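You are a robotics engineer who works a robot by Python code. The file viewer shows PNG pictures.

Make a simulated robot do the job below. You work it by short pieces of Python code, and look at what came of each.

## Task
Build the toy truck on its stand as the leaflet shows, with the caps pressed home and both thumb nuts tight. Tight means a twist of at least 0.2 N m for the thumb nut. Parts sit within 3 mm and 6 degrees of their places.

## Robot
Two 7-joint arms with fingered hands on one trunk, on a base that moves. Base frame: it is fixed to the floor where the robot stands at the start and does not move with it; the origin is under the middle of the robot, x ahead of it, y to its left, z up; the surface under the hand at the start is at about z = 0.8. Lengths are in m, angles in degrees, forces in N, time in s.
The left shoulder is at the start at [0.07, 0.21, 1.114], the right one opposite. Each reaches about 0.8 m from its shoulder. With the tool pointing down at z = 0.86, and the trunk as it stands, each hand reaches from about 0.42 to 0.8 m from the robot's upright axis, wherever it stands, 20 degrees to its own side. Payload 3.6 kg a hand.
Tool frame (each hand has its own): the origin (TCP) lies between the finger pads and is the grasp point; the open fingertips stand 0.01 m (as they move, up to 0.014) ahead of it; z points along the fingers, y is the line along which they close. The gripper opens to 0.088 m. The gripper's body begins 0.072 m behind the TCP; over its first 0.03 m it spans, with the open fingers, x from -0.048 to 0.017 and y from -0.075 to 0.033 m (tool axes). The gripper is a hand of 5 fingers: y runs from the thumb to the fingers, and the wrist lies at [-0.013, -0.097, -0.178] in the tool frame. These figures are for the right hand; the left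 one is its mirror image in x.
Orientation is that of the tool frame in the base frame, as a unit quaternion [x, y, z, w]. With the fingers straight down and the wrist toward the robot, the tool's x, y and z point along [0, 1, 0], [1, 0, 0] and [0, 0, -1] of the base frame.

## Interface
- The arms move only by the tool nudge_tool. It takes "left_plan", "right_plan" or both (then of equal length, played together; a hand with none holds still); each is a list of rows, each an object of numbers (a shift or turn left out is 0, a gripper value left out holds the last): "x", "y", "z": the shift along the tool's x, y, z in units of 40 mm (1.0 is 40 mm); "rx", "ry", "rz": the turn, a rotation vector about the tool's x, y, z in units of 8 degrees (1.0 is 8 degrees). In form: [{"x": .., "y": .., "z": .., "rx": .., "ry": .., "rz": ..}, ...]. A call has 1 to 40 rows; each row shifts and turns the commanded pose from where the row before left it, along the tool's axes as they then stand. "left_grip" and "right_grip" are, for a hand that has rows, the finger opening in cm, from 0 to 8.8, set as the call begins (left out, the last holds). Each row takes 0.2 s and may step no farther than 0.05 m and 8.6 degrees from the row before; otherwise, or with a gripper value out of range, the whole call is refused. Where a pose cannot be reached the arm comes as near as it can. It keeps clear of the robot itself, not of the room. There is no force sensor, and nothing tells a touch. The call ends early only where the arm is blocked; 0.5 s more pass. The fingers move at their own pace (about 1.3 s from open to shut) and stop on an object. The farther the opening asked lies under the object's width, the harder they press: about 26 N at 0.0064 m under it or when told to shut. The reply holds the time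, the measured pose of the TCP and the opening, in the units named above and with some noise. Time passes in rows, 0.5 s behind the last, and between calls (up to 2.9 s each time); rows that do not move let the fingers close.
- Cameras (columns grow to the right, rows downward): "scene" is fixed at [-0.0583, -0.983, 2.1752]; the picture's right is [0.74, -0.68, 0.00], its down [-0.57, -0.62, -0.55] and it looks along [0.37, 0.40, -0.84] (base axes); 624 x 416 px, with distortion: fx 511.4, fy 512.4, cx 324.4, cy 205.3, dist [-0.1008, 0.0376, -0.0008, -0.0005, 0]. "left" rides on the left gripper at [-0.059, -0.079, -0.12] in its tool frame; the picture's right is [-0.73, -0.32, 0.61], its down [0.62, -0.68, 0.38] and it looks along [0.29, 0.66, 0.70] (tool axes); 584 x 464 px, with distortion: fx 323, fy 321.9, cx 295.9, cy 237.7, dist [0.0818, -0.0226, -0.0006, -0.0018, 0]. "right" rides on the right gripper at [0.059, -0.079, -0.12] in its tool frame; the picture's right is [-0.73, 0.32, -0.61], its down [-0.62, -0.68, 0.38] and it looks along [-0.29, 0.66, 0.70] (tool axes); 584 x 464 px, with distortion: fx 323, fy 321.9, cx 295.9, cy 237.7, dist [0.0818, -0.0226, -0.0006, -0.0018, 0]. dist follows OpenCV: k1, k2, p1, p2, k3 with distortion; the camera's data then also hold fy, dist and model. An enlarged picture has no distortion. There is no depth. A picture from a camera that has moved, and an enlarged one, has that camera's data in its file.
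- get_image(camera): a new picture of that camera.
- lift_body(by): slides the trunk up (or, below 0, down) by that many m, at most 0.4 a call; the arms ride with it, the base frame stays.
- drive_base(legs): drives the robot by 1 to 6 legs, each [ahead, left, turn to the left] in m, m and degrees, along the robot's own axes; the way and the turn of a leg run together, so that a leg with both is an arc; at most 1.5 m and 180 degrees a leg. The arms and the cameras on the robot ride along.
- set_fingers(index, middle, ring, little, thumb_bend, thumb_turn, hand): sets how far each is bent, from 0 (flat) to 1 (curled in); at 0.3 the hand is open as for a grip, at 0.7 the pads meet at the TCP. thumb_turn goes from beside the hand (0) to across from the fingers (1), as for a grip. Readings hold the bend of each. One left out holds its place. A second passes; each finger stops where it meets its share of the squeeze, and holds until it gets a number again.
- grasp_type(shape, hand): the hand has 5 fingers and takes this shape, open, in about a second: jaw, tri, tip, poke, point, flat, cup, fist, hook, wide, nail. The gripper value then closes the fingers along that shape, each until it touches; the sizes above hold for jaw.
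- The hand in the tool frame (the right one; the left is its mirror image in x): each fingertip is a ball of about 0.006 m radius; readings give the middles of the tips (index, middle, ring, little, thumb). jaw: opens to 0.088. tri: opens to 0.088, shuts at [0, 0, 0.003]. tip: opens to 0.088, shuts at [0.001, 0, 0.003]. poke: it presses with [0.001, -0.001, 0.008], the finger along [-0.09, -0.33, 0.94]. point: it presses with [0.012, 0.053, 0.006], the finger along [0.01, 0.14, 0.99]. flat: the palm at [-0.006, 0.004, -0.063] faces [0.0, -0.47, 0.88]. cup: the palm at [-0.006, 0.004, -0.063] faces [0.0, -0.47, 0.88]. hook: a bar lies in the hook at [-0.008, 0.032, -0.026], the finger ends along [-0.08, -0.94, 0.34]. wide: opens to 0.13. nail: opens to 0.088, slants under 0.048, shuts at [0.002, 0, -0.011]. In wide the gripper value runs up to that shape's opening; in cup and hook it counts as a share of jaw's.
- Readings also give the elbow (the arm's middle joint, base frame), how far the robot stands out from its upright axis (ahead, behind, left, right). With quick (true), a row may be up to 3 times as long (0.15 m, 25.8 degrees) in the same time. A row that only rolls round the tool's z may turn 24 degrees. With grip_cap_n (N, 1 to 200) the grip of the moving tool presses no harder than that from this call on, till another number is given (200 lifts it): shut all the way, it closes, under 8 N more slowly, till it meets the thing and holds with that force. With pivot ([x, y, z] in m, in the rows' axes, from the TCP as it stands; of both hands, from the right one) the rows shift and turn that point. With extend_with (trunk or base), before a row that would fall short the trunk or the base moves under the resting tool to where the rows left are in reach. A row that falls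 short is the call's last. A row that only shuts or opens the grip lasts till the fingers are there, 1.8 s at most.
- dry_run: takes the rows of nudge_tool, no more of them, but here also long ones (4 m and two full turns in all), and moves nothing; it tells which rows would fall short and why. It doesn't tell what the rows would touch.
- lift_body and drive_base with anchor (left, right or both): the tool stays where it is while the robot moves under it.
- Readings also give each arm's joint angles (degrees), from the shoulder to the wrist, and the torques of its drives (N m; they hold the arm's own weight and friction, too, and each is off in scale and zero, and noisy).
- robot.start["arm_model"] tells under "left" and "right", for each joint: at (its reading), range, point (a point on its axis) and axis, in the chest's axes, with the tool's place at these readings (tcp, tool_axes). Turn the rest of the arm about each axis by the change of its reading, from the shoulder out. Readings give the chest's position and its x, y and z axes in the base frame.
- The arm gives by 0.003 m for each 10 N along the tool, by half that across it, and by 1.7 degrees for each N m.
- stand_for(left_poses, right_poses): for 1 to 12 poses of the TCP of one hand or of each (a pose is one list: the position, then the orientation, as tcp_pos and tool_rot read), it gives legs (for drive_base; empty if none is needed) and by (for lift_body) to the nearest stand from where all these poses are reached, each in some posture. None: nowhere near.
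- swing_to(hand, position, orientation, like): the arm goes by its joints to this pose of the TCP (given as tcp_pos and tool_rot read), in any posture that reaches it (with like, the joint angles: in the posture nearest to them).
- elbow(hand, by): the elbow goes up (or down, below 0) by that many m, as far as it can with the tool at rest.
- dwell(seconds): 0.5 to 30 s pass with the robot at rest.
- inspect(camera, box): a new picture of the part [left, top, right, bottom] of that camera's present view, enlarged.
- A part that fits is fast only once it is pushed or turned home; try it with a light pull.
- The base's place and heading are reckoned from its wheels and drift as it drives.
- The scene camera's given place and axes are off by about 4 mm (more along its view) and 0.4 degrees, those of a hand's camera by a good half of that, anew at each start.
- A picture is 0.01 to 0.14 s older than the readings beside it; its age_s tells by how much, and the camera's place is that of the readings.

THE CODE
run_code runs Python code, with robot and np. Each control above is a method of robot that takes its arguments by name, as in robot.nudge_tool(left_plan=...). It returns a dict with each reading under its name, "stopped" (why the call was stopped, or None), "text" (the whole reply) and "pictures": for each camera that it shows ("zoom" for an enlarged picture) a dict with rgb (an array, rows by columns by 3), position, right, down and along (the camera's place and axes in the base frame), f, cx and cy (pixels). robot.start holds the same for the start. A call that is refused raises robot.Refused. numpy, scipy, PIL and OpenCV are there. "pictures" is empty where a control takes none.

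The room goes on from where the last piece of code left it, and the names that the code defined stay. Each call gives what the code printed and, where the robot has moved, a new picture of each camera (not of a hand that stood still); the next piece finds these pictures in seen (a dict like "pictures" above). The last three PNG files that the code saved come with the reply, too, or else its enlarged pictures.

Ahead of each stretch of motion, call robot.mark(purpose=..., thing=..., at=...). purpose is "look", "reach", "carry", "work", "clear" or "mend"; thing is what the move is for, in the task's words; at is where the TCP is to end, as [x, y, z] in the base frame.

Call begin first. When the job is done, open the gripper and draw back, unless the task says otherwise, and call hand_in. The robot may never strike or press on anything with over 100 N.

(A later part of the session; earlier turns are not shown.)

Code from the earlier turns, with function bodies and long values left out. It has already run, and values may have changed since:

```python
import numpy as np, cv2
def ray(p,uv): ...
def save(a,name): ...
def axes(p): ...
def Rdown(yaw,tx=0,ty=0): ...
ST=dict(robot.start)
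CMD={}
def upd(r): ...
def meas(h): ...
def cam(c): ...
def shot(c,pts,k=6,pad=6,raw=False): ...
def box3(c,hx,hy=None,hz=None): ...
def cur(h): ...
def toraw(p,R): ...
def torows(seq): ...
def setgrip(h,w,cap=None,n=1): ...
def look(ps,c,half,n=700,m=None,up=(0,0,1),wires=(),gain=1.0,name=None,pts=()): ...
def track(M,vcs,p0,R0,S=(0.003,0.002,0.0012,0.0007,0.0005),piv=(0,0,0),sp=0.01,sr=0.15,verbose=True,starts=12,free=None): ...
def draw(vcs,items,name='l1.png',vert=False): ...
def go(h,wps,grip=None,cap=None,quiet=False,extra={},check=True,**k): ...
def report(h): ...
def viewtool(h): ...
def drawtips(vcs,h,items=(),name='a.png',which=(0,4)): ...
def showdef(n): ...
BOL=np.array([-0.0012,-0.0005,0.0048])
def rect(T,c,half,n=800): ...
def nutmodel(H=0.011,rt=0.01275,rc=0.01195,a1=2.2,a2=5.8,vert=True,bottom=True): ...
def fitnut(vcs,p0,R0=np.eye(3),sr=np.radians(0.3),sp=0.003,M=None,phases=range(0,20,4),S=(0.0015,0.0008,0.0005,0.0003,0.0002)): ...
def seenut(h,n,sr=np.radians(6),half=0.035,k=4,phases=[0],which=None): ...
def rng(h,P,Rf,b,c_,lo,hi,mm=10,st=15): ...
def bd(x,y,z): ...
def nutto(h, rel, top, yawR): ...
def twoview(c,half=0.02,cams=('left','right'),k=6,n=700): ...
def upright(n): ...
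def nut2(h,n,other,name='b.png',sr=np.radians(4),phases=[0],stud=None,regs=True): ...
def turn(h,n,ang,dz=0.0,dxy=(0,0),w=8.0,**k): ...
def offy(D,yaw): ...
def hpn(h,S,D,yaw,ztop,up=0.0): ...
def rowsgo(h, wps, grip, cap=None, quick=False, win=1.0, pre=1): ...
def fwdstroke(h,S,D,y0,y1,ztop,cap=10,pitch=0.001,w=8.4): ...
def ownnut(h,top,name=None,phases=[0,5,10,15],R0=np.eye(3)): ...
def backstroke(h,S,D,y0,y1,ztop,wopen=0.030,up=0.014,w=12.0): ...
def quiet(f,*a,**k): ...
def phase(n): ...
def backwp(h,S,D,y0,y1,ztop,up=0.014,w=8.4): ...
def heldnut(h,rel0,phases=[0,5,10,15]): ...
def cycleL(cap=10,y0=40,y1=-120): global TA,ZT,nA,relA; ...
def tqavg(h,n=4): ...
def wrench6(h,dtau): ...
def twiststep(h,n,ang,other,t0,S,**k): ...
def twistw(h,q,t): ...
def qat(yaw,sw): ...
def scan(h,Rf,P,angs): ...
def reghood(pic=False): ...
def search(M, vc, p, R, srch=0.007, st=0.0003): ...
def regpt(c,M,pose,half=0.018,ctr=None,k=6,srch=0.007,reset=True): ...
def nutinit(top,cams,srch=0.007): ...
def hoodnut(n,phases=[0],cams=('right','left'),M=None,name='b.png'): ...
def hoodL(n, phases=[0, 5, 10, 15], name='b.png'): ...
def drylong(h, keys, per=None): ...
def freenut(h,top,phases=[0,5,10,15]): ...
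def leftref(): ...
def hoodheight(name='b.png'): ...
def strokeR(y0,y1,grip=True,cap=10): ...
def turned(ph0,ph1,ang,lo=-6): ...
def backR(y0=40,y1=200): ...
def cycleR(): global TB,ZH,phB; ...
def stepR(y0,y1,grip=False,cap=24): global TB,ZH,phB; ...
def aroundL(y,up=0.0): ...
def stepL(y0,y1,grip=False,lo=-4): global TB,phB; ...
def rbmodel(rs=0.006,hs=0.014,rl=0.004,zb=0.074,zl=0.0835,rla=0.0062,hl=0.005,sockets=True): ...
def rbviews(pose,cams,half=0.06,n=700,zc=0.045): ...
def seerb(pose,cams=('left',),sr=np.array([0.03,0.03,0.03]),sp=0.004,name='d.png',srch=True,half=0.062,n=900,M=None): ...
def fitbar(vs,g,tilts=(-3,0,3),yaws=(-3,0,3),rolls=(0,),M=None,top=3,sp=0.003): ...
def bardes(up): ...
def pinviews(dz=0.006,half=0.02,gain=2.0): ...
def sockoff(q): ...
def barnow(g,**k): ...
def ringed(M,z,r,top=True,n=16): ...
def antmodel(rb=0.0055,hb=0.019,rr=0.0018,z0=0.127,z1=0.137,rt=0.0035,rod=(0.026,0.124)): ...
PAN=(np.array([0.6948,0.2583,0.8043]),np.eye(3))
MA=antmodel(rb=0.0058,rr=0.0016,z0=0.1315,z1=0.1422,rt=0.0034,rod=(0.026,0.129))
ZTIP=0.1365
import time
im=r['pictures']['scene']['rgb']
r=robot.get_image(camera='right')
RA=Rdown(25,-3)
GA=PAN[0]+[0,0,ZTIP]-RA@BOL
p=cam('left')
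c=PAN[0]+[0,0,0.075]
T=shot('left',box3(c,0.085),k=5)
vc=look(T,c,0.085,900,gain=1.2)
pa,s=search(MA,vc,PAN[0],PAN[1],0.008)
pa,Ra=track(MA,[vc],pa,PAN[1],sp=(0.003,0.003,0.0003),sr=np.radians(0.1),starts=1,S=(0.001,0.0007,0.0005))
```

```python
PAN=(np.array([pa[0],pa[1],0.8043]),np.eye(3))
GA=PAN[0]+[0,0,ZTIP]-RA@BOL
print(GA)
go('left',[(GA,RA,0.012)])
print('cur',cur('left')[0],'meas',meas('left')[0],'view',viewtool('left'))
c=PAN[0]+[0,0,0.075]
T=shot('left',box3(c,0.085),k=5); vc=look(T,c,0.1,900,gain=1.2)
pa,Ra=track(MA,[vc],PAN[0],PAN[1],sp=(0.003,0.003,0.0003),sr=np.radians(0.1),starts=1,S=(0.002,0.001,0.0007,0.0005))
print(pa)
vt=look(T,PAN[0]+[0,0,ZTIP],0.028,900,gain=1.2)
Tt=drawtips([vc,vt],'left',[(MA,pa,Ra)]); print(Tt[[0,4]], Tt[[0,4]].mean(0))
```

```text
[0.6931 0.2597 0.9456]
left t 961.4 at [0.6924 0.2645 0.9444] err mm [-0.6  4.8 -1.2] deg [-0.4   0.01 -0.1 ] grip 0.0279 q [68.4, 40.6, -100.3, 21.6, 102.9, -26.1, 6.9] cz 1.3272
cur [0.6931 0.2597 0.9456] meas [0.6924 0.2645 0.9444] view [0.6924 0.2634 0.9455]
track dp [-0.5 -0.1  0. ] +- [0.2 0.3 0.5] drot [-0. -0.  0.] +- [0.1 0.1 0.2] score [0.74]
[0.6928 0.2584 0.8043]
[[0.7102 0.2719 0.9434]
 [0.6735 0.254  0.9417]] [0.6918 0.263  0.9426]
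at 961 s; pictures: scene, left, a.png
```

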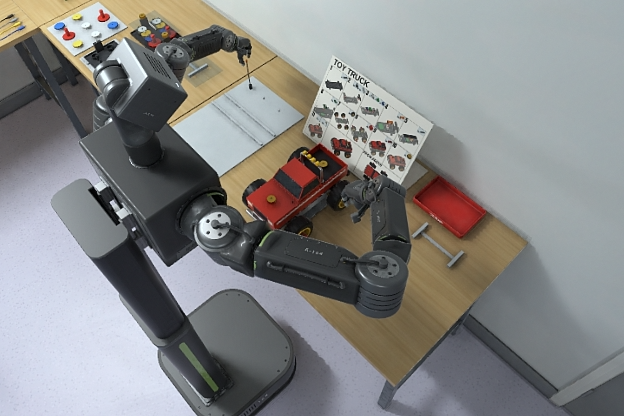

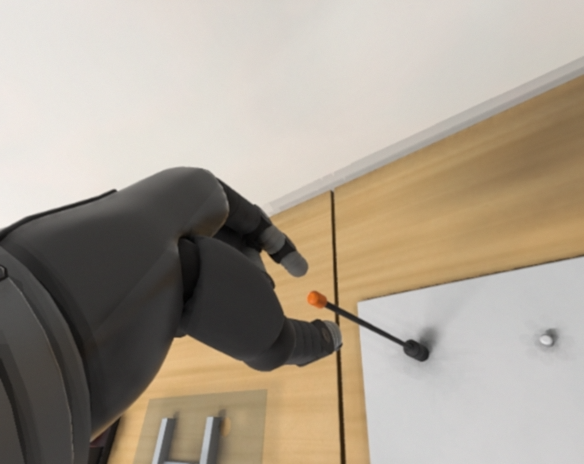

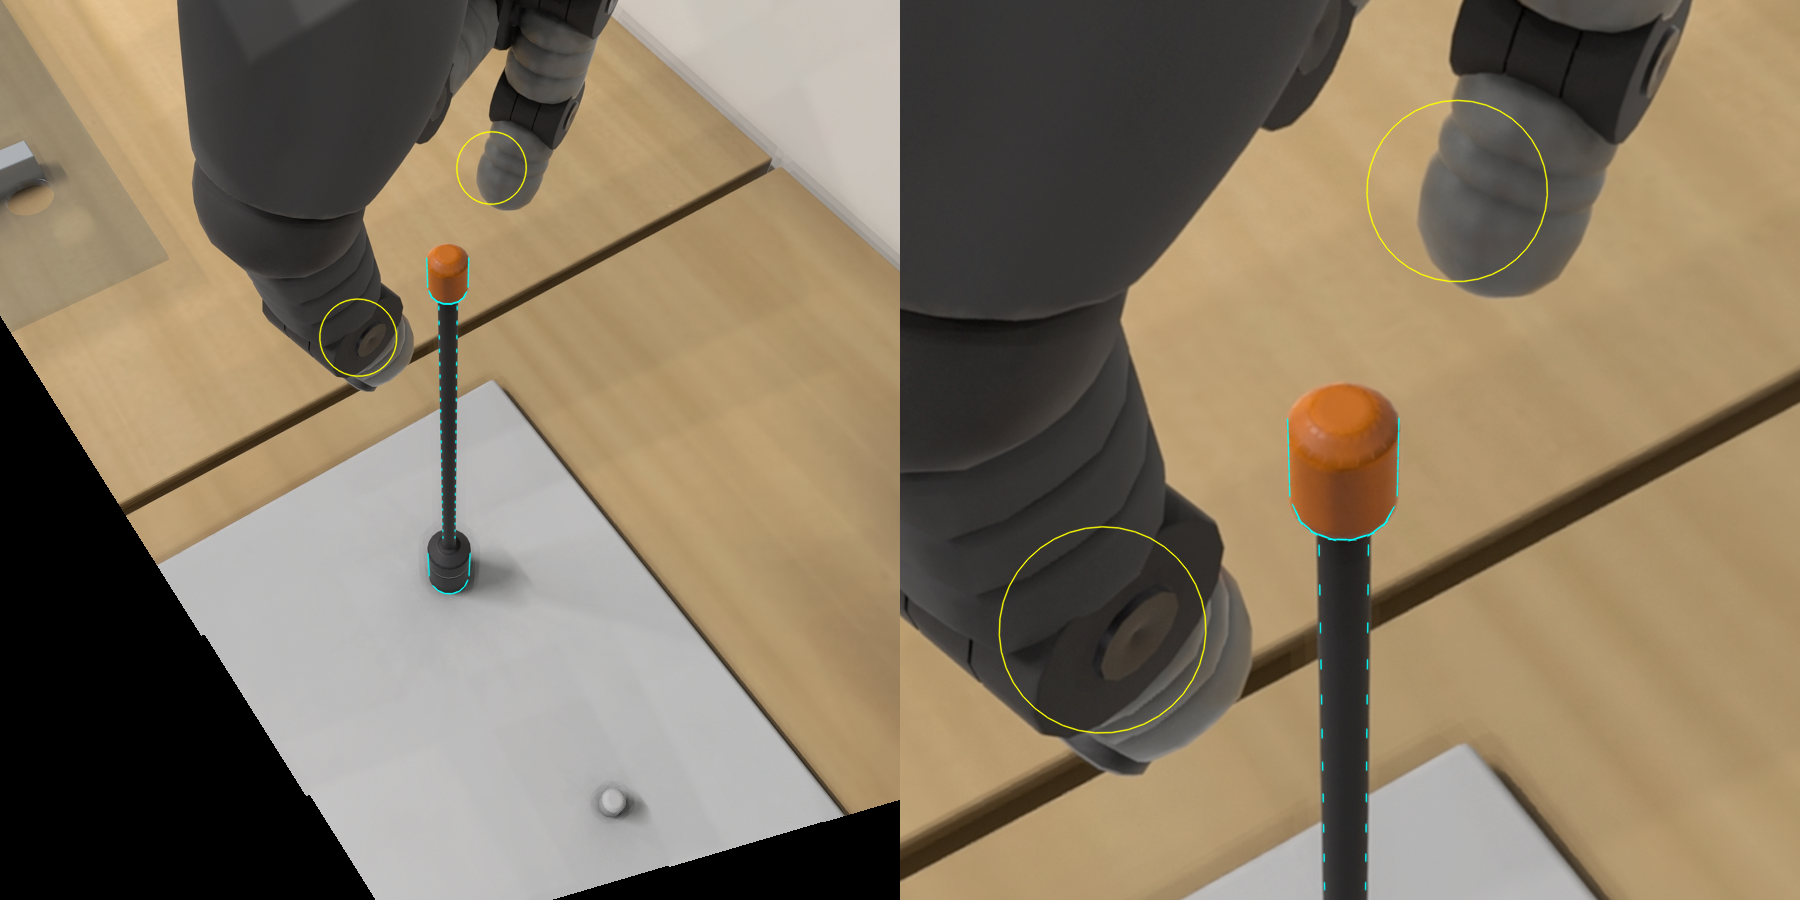

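```python
PAN=(np.array([pa[0],pa[1],0.8043]),np.eye(3))
tg=PAN[0]+[0,0,ZTIP]-RA@BOL+(cur('left')[0]-viewtool('left')); print(tg, tg-cur('left')[0])
go('left',[(tg,RA,0.004)],grip=0.014,win=1)
print('cur',cur('left')[0],'meas',meas('left')[0],'view',viewtool('left'))
def seeant(p0,R0,free=False,name='a.png',cams=('left',),piv=(0,0,0),sp=(0.003,0.003,0.0003),sr=np.radians(0.1),S=(0.002,0.001,0.0007,0.0005)):
    c=p0+R0@[0,0,0.075]; vcs=[]; Ts=[]
    for cc in cams:
        T=shot(cc,box3(c,0.085),k=5); Ts.append(T); vcs.append(look(T,c,0.1,1400,gain=1.2))
    pa,Ra=track(MA,vcs,p0,R0,sp=sp,sr=sr,piv=piv,starts=1 if not free else 8,S=S)
    return pa,Ra,Ts
pa,Ra,Ts=seeant(PAN[0],PAN[1]); print(pa, 'ball',viewtool('left')+RA@BOL)
vt=look(Ts[0],PAN[0]+[0,0,ZTIP],0.022,900,gain=1.2)
Tt=drawtips([vt],'left',[(MA,pa,Ra)]); print(Tt[[0,4]], Tt[[0,4]].mean(0))
```

```text
[0.6933 0.2559 0.9457] [ 0.0002 -0.0038  0.0001]
left t 962.5 at [0.6939 0.2609 0.945 ] err mm [ 0.7  4.9 -0.7] deg [-0.56 -0.02  0.06] grip 0.0171 q [69.2, 41.7, -102.2, 24.6, 100.7, -25.6, 11.0] cz 1.3272
cur [0.6933 0.2559 0.9457] meas [0.6939 0.2609 0.945 ] view [0.6936 0.26   0.9467]
track dp [0.4 0.2 0. ] +- [0.2 0.3 0.6] drot [-0.  0.  0.] +- [0.1 0.1 0.2] score [0.69]
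[0.6932 0.2586 0.8043] ball [0.6939 0.2588 0.9419]
[[0.7043 0.2639 0.9446]
 [0.6828 0.2556 0.9443]] [0.6936 0.2597 0.9444]
at 962 s; pictures: scene, left, a.png
```

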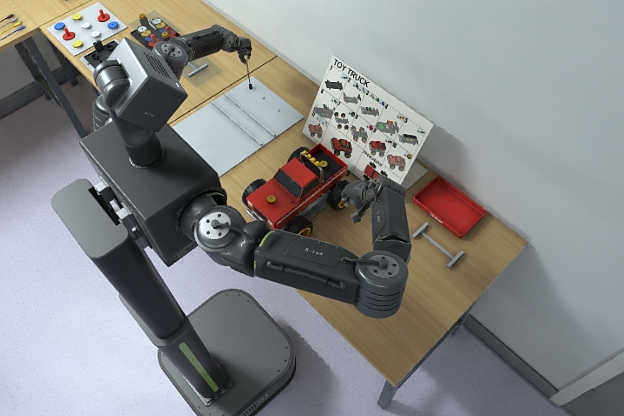

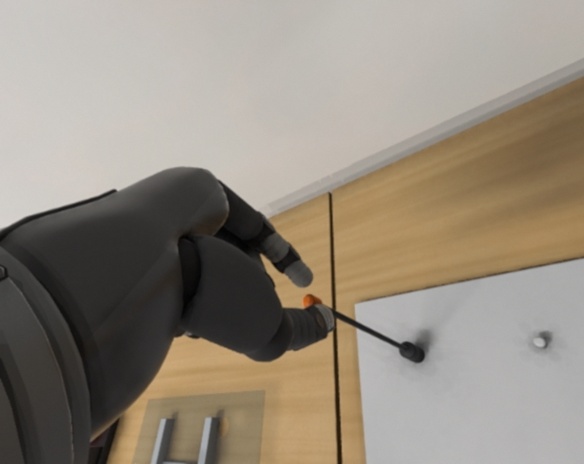

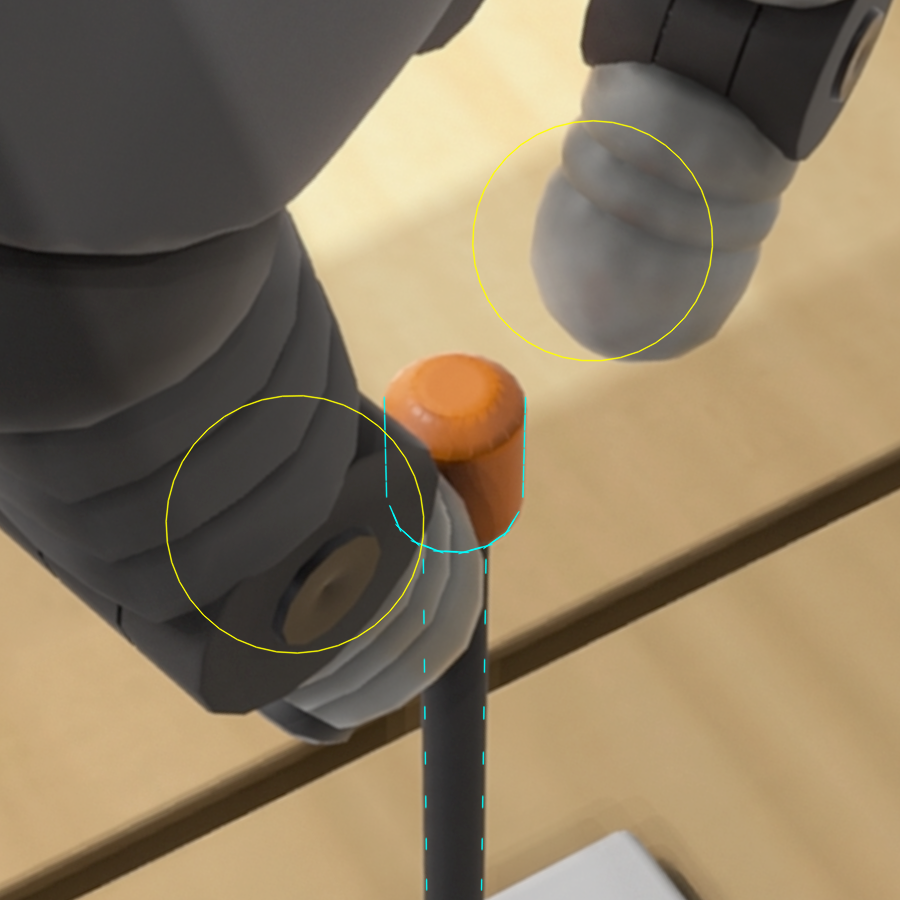

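```python
p0,R0=cur('left')
rowsgo('left',[(p0+[-0.0004,0,-0.0012],R0,0.002),(p0+[-0.0004,0,-0.0012],R0,0.002)],0.0,5,pre=0,win=1) if False else None
seq=[CMD['left'],toraw(p0+[-0.0004,0,-0.0012],R0)]
rows=torows(seq)+[{'x':0}]*3
r=upd(robot.nudge_tool(left_plan=rows,left_grip=0,grip_cap_n=5)); CMD['left']=seq[-1]; report('left')
print(ST['left_fingertips'],ST['left_bend'])
pa,Ra,Ts=seeant(PAN[0],PAN[1],sr=np.radians(2),sp=(0.001,0.001,0.0003)); print(pa, 'ball',viewtool('left')+RA@BOL, 'tip',pa+Ra@[0,0,ZTIP])
vt=look(Ts[0],PAN[0]+[0,0,ZTIP],0.022,900,gain=1.2); vc=look(Ts[0],PAN[0]+[0,0,0.07],0.09,900,gain=1.2)
Tt=drawtips([vc,vt],'left',[(MA,pa,Ra)]); print(Tt[[0,4]], Tt[[0,4]].mean(0))
```

```text
left t 964.1 at [0.6938 0.2607 0.9433] err mm [ 1.   4.7 -1.2] deg [-0.56 -0.02  0.06] grip 0.0 q [69.0, 41.4, -101.9, 24.1, 101.0, -25.6, 10.5] cz 1.3272
[[-0.0022, 0.004, 0.0042], [0.0071, -0.0031, -0.045], [0.021, -0.0046, -0.051], [0.0296, -0.0058, -0.056], [0.0013, -0.0094, 0.0027]] [0.67, 0.97, 0.99, 0.99, 0.7, 1.0]
track dp [0.8 0.9 0.1] +- [0.2 0.3 0.6] drot [ 0.5 -1.  -0. ] +- [0.3 0.2 3.9] score [0.66]
[0.6936 0.2593 0.8044] ball [0.6944 0.2598 0.94  ] tip [0.6911 0.2582 0.9408]
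[[0.6988 0.2608 0.9408]
 [0.6852 0.2583 0.9416]] [0.692  0.2595 0.9412]
at 964 s; pictures: scene, left, a.png
```

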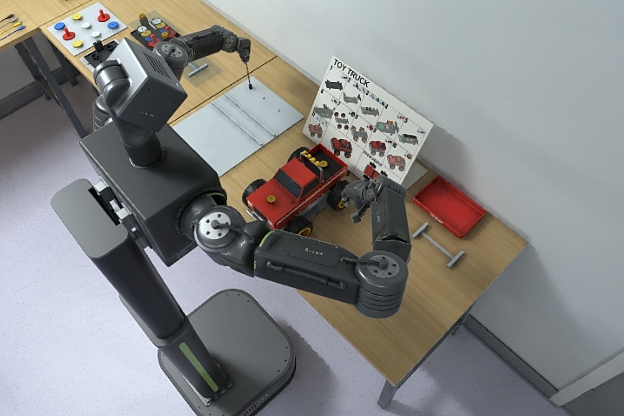

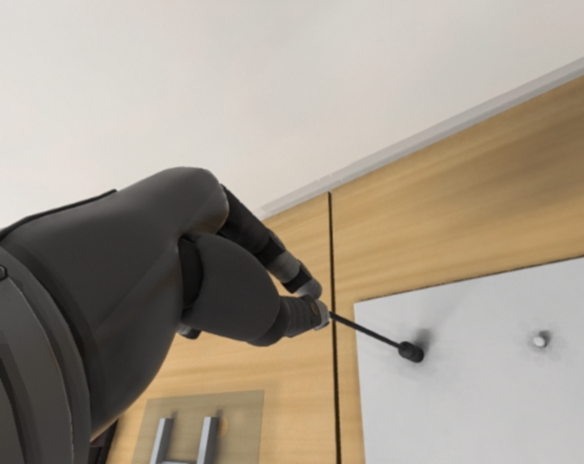

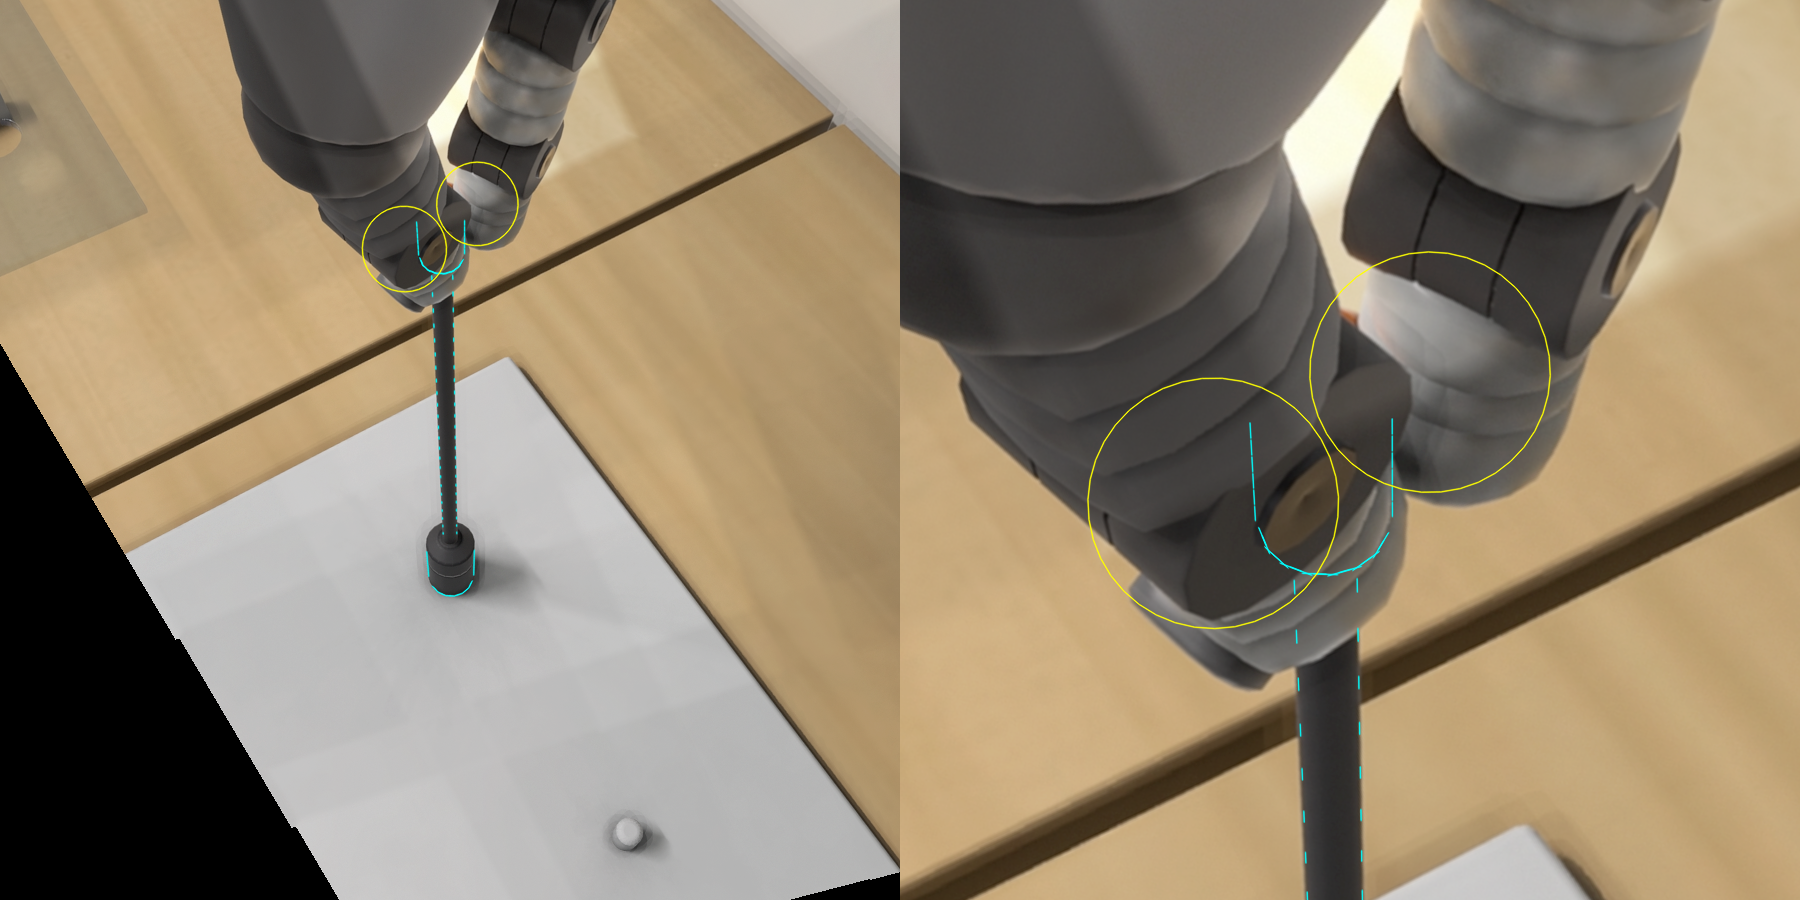

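```python
c=PAN[0]+[0,0,ZTIP]
vs=[look(shot(cc,box3(c,0.035),k=6),c,0.03,700,gain=1.4) for cc in ('left','right','scene')]
draw(vs,[],'a.png')
for i in range(3):
    r=upd(robot.get_image(camera='left')); 
print({k:r[k] for k in r if k in ('left_grip_width','left_fingertips','left_bend')})
print(r['text'][:1500])
```

```text
{}
taken
at 964 s; pictures: none, as the robot has not moved
```

```python
print([v['rgb'].shape for v in vs])
save(np.hstack([v['rgb'] for v in vs]),'b.png')
```

```text
[(700, 700, 3), (700, 700, 3), (700, 700, 3)]
at 964 s; pictures: none, as the robot has not moved
```

```python
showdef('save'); import os,glob
print(os.getcwd()); fs=sorted(glob.glob('*.png'),key=os.path.getmtime)[-6:]
for f in fs: print(f,os.path.getsize(f),time.time()-os.path.getmtime(f))
print(len(glob.glob('*')))
import shutil; print(shutil.disk_usage('.'))
from PIL import Image
Image.fromarray(np.hstack([v['rgb'] for v in vs])).save('c1.png')
```

```text
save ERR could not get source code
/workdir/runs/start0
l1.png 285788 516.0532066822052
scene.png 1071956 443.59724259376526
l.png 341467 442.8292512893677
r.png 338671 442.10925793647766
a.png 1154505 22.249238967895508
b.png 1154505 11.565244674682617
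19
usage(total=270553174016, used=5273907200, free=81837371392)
at 964 s; pictures: none, as the robot has not moved
```

View /workdir/runs/start0/c1.png

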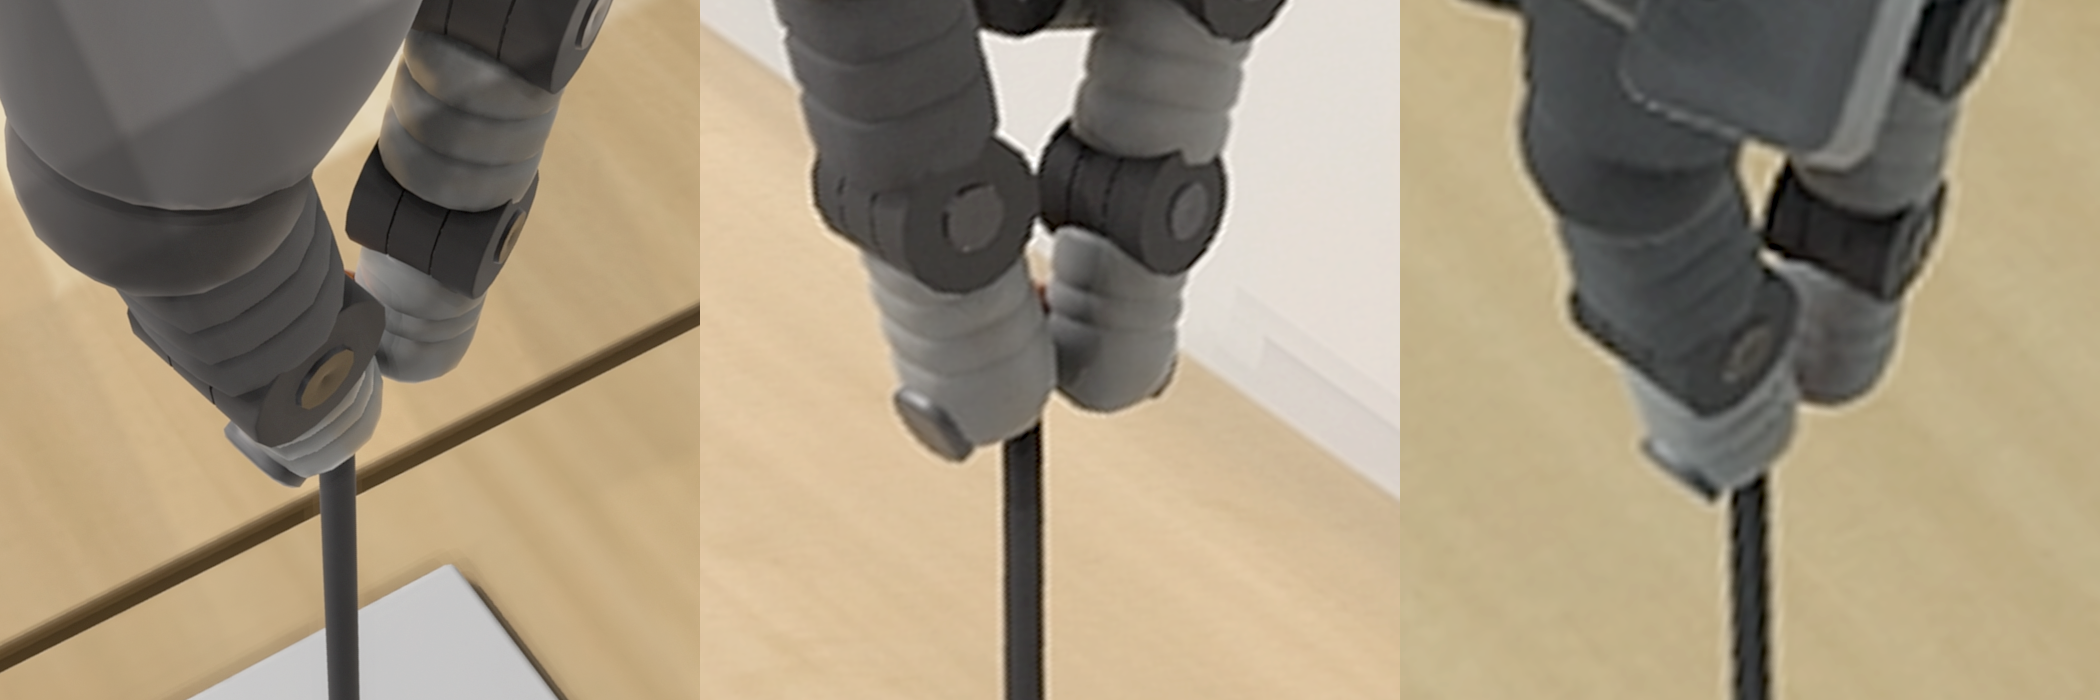

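```python
p0,R0=cur('left')
robot.mark(purpose='mend',thing='antenna',at=[float(v) for v in toraw(p0,R0)[0]])
rowsgo('left',[(p0+[0,0,0.023],R0,0.012)],0.024,5,pre=2,win=1)
upd(robot.grasp_type(shape='tri',hand='left'))
print('cur',cur('left')[0],'meas',meas('left')[0],'view',viewtool('left'))
pa,Ra,Ts=seeant(PAN[0],PAN[1],sr=np.radians(1),sp=(0.002,0.002,0.0003)); print(pa, 'tip',pa+Ra@[0,0,ZTIP])
vt=look(Ts[0],PAN[0]+[0,0,ZTIP],0.022,900,gain=1.2); vc=look(Ts[0],PAN[0]+[0,0,0.07],0.09,900,gain=1.2)
draw([vc,vt],[(MA,pa,Ra)],'a.png'); print(ST['left_fingertips'])
```

```text
left t 967.3 at [0.6935 0.2588 0.967 ] err mm [ 0.6  2.9 -0.5] deg [-0.56 -0.02  0.06] grip 0.0224 q [74.2, 46.6, -107.0, 34.9, 93.2, -26.2, 21.9] cz 1.3272
cur [0.6929 0.2559 0.9675] meas [0.6934 0.2585 0.9668] view [0.6932 0.259  0.9682]
track dp [0.8 0.6 0. ] +- [0.2 0.3 0.6] drot [-0.1 -0.1 -0. ] +- [0.1 0.1 2. ] score [0.81]
[0.6936 0.259  0.8043] tip [0.6935 0.2592 0.9408]
[[-0.0047, 0.0453, 0.0045], [0.0079, 0.044, 0.0029], [0.0214, -0.0062, -0.0464], [0.0313, -0.0077, -0.0516], [-0.0005, -0.049, 0.0026]]
at 970 s; pictures: scene, left, a.png
```

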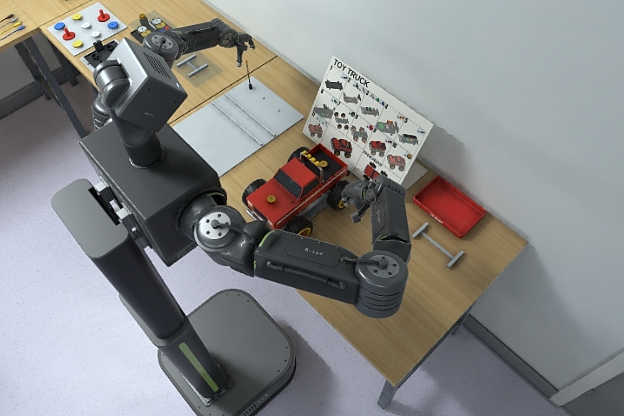

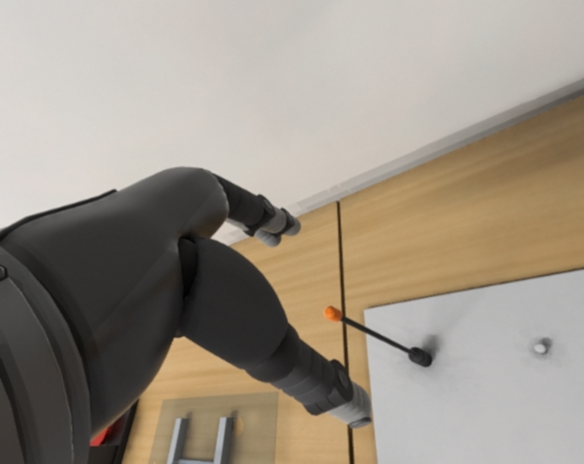

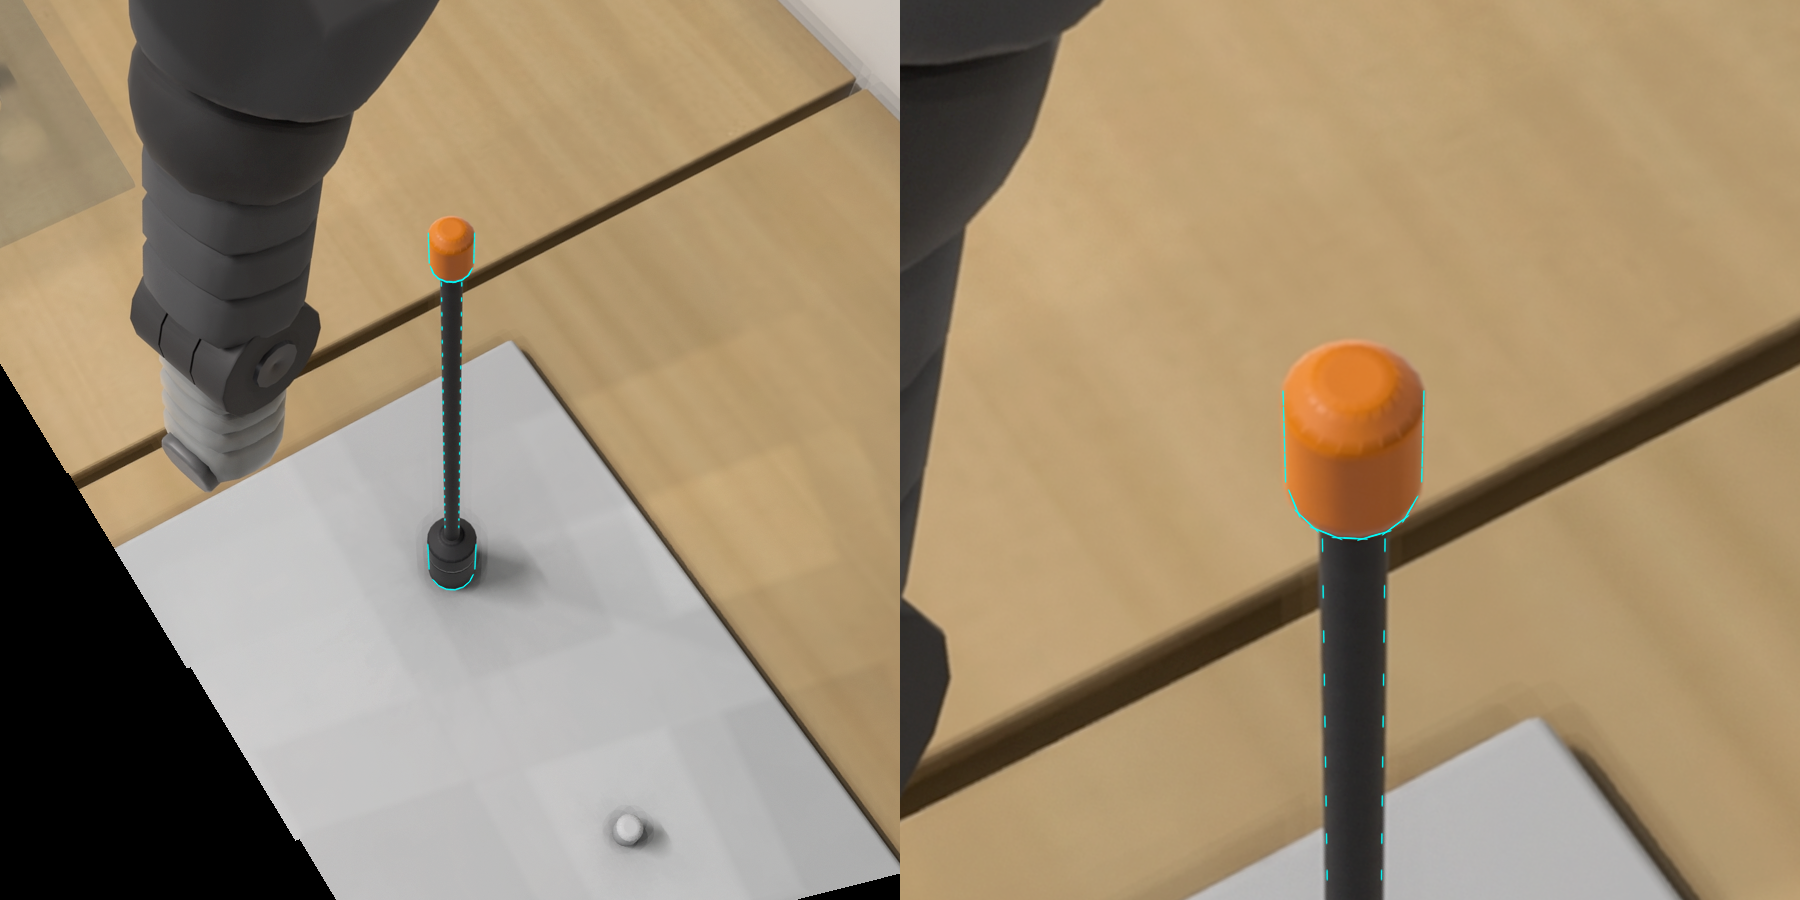

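```python
PAN=(np.array([0.6934,0.2589,0.8043]),np.eye(3))
BOA=np.array([-0.001,0.0008,0.0045])
tg=PAN[0]+[0,0,ZTIP]-RA@BOA+np.array([-0.0005,-0.0042,-0.0003]); print(tg)
robot.mark(purpose='reach',thing='antenna',at=[float(v) for v in toraw(tg,RA)[0]])
rowsgo('left',[(tg,RA,0.005)],0.016,5,pre=0,win=1)
vts=np.mean([viewtool('left') for i in range(4)],0)
print('cur',cur('left')[0],'meas',meas('left')[0],'view',vts)
pa,Ra,Ts=seeant(PAN[0],PAN[1],sr=np.radians(0.1),sp=(0.002,0.002,0.0003)); print(pa, 'tip',pa+Ra@[0,0,ZTIP], 'in tool',RA.T@(pa+Ra@[0,0,ZTIP]-vts))
c=PAN[0]+[0,0,ZTIP]
vs=[look(shot(cc,box3(c,0.035),k=6),c,0.028,640,gain=1.4) for cc in ('left','right','scene')]
draw(vs,[],'a.png'); print(ST['left_fingertips'])
```

```text
[0.6915 0.2552 0.945 ]
left t 972.2 at [0.692  0.2573 0.9446] err mm [ 0.5  2.2 -0.4] deg [-0.56 -0.02  0.06] grip 0.0162 q [69.8, 43.2, -103.3, 28.4, 97.0, -25.0, 15.8] cz 1.3272
cur [0.6915 0.2552 0.945 ] meas [0.692  0.2573 0.9446] view [0.6932 0.2583 0.9451]
track dp [ 0.3  0.8 -0.1] +- [0.2 0.3 0.6] drot [ 0.1  0.  -0. ] +- [0.1 0.1 0.2] score [0.69]
[0.6937 0.2597 0.8042] tip [0.6938 0.2595 0.9407] in tool [0.0008 0.0008 0.0044]
[[-0.0068, 0.0126, 0.0031], [0.0071, 0.0121, 0.0024], [0.0212, -0.0063, -0.048], [0.0308, -0.0067, -0.0529], [-0.0001, -0.0095, 0.0004]]
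at 972 s; pictures: scene, left, a.png
```

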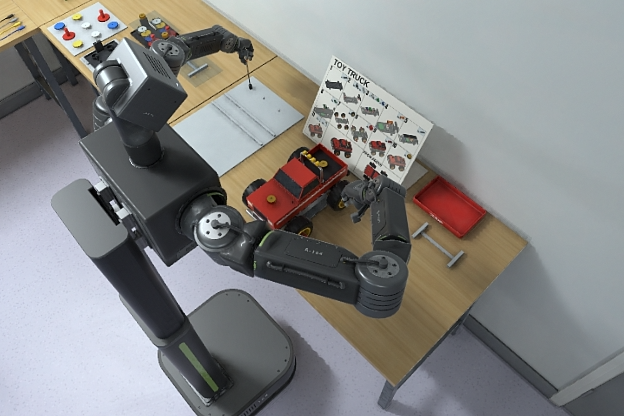

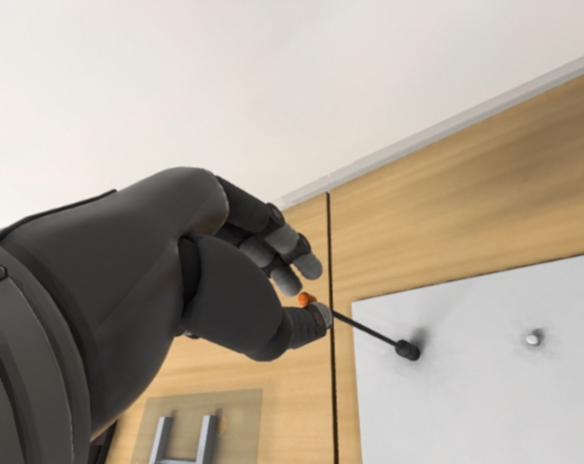

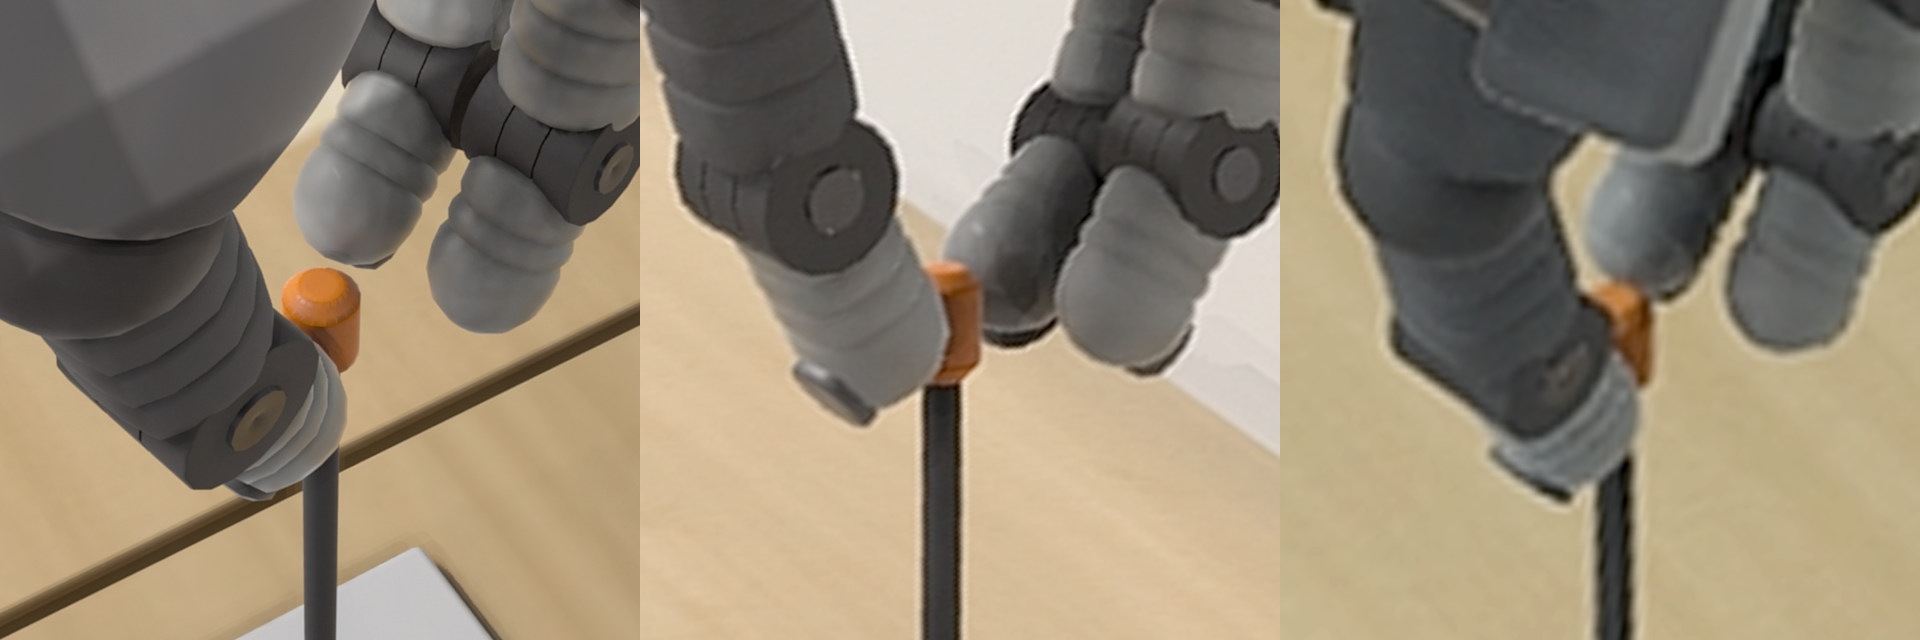

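```python
obs={'index':[(492,272),(1123,300),(1793,288)],'middle':[(355,205),(1008,265),(1650,225)],'thumb':[(272,412),(878,338),(1570,415)]}
o=[(321,322),(945,322),(1617,335)]
for k,v in obs.items():
    A=[];b=[]
    for j,(vc_,uv,u0) in enumerate(zip(vs,v,o)):
        d=ray(vc_,np.array([320+uv[0]-u0[0],320+uv[1]-u0[1]],float)); d=d/np.linalg.norm(d); M_=np.eye(3)-np.outer(d,d)
        A.append(M_); b.append(M_@vc_['position'])
    A=np.vstack(A); b=np.concatenate(b); x=np.linalg.lstsq(A,b,rcond=None)[0]
    print(k,'rel to orange tip, tool axes mm',(RA.T@(x-c)*1e3).round(1),'res',((A@x-b)*1e3).round(1))
```

```text
index rel to orange tip, tool axes mm [-10.1  12.2  -1.1] res [ 0.1 -0.1 -0.1  0.2 -0.1  0.  -0.2  0.2  0.1]
middle rel to orange tip, tool axes mm [ 4.4 12.  -1.5] res [ 0.1 -0.   0.  -0.1  0.  -0.   0.  -0.  -0. ]
thumb rel to orange tip, tool axes mm [ -3.  -11.4  -1.6] res [-0.1 -0.2 -0.1 -0.3  0.1 -0.2  0.4  0.1  0.4]
at 972 s; pictures: none, as the robot has not moved
```

```python
p0,R0=cur('left')
go('left',[(p0+R0@[0.0031,-0.001,0.0009],R0,0.003)],win=1)
vs=[look(shot(cc,box3(c,0.035),k=6),c,0.028,640,gain=1.4) for cc in ('left','right','scene')]
draw(vs,[],'a.png'); print(ST['left_fingertips'])
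```

```text
left t 973.2 at [0.6917 0.2601 0.9439] err mm [ 2.4  2.5 -0.1] deg [-0.56 -0.02  0.06] grip 0.017 q [69.4, 43.3, -102.5, 27.7, 97.7, -25.1, 14.4] cz 1.3272
[[-0.0072, 0.0139, 0.0027], [0.0069, 0.0135, 0.0031], [0.0205, -0.0064, -0.0461], [0.0307, -0.0064, -0.052], [-0.0007, -0.014, 0.0021]]
at 973 s; pictures: scene, left, a.png
```

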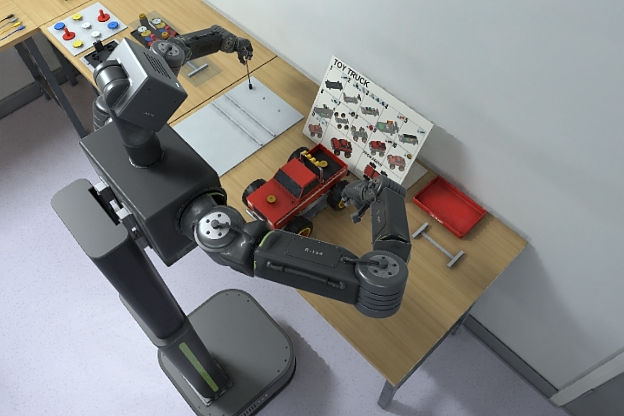

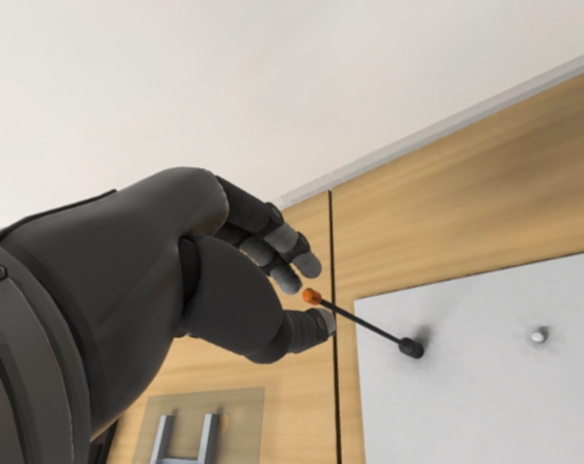

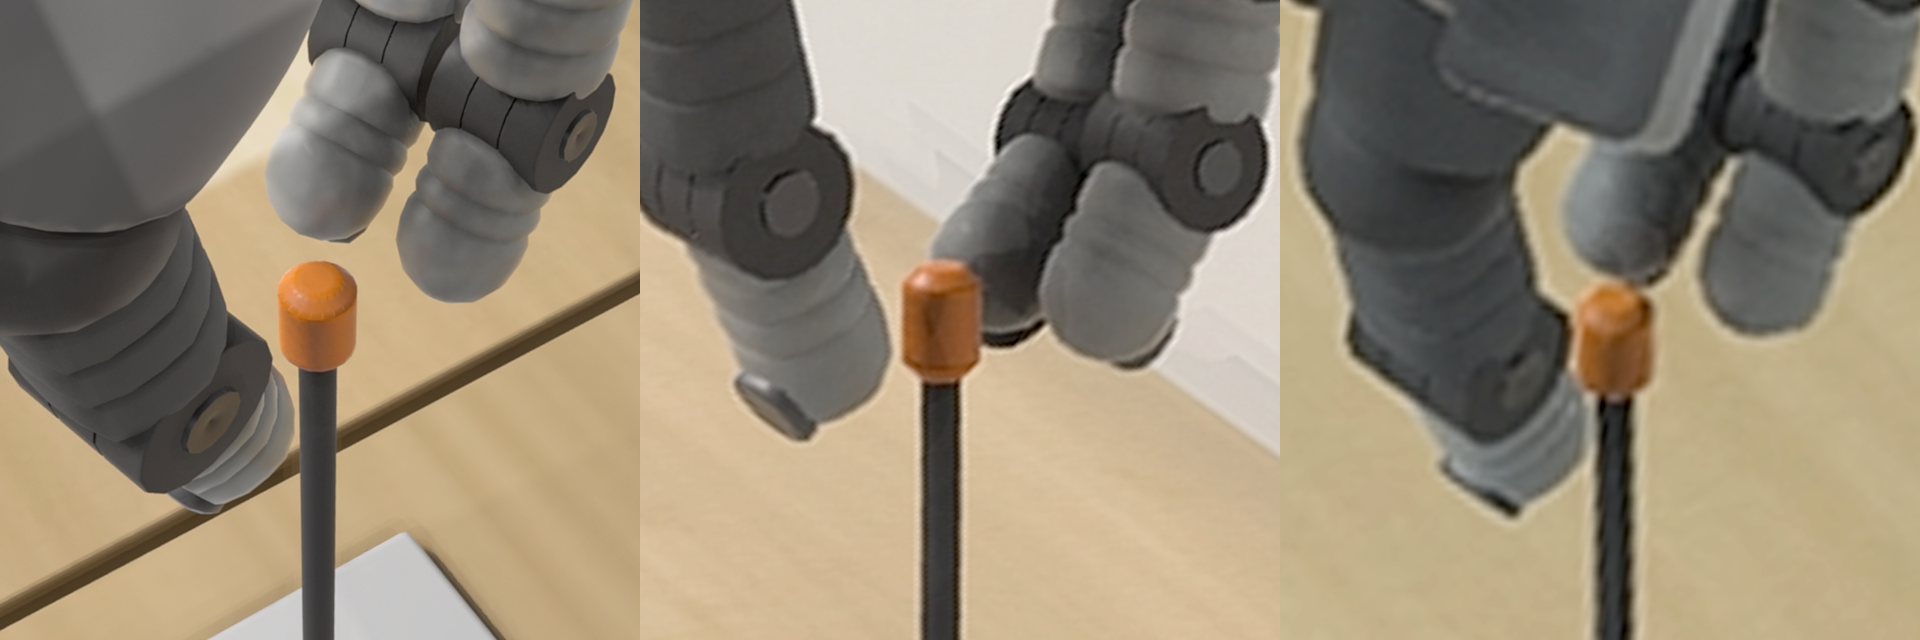

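```python
def padrel(obs,o):
    out={}
    for k,v in obs.items():
        A=[];b=[]
        for j,(vc_,uv,u0) in enumerate(zip(vs,v,o)):
            d=ray(vc_,np.array([320+uv[0]-u0[0],320+uv[1]-u0[1]],float)); d=d/np.linalg.norm(d); M_=np.eye(3)-np.outer(d,d)
            A.append(M_); b.append(M_@vc_['position'])
        A=np.vstack(A); b=np.concatenate(b); x=np.linalg.lstsq(A,b,rcond=None)[0]; out[k]=RA.T@(x-c)*1e3
        print(k,out[k].round(1),'res',np.abs((A@x-b)*1e3).max().round(1))
    return out
pr=padrel({'index':[(461,241),(1107,295),(1764,272)],'middle':[(329,180),(994,264),(1624,212)],'thumb':[(220,425),(819,350),(1518,430)]},[(317,316),(942,320),(1615,338)])
vx=(pr['index'][0]+pr['middle'][0])/2
if abs(vx)<1.2 and abs(pr['thumb'][0])<1.5:
    setgrip('left',0.0,5)
    vs=[look(shot(cc,box3(c,0.035),k=6),c,0.028,640,gain=1.4) for cc in ('left','right','scene')]
    draw(vs,[],'a.png')
```

```text
index [-6.5 13.9 -0.2] res 0.0
middle [ 7.8 13.8 -0.4] res 0.3
thumb [  0.3 -14.5  -0.6] res 0.2
left t 974.6 at [0.6917 0.2601 0.9436] err mm [ 2.4  2.5 -0.4] deg [-0.56 -0.02  0.06] grip 0.0 q [69.4, 43.3, -102.5, 27.7, 97.7, -25.1, 14.4] cz 1.3272
  tips [[-0.0084, 0.0058, 0.0028], [0.0069, 0.0034, 0.0033], [0.0207, -0.0058, -0.0491], [0.03, -0.0071, -0.0541], [-0.0006, -0.0045, 0.0022]] bend [0.7, 0.71, 0.97, 0.98, 0.7, 1.0]
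at 975 s; pictures: scene, left, a.png
```

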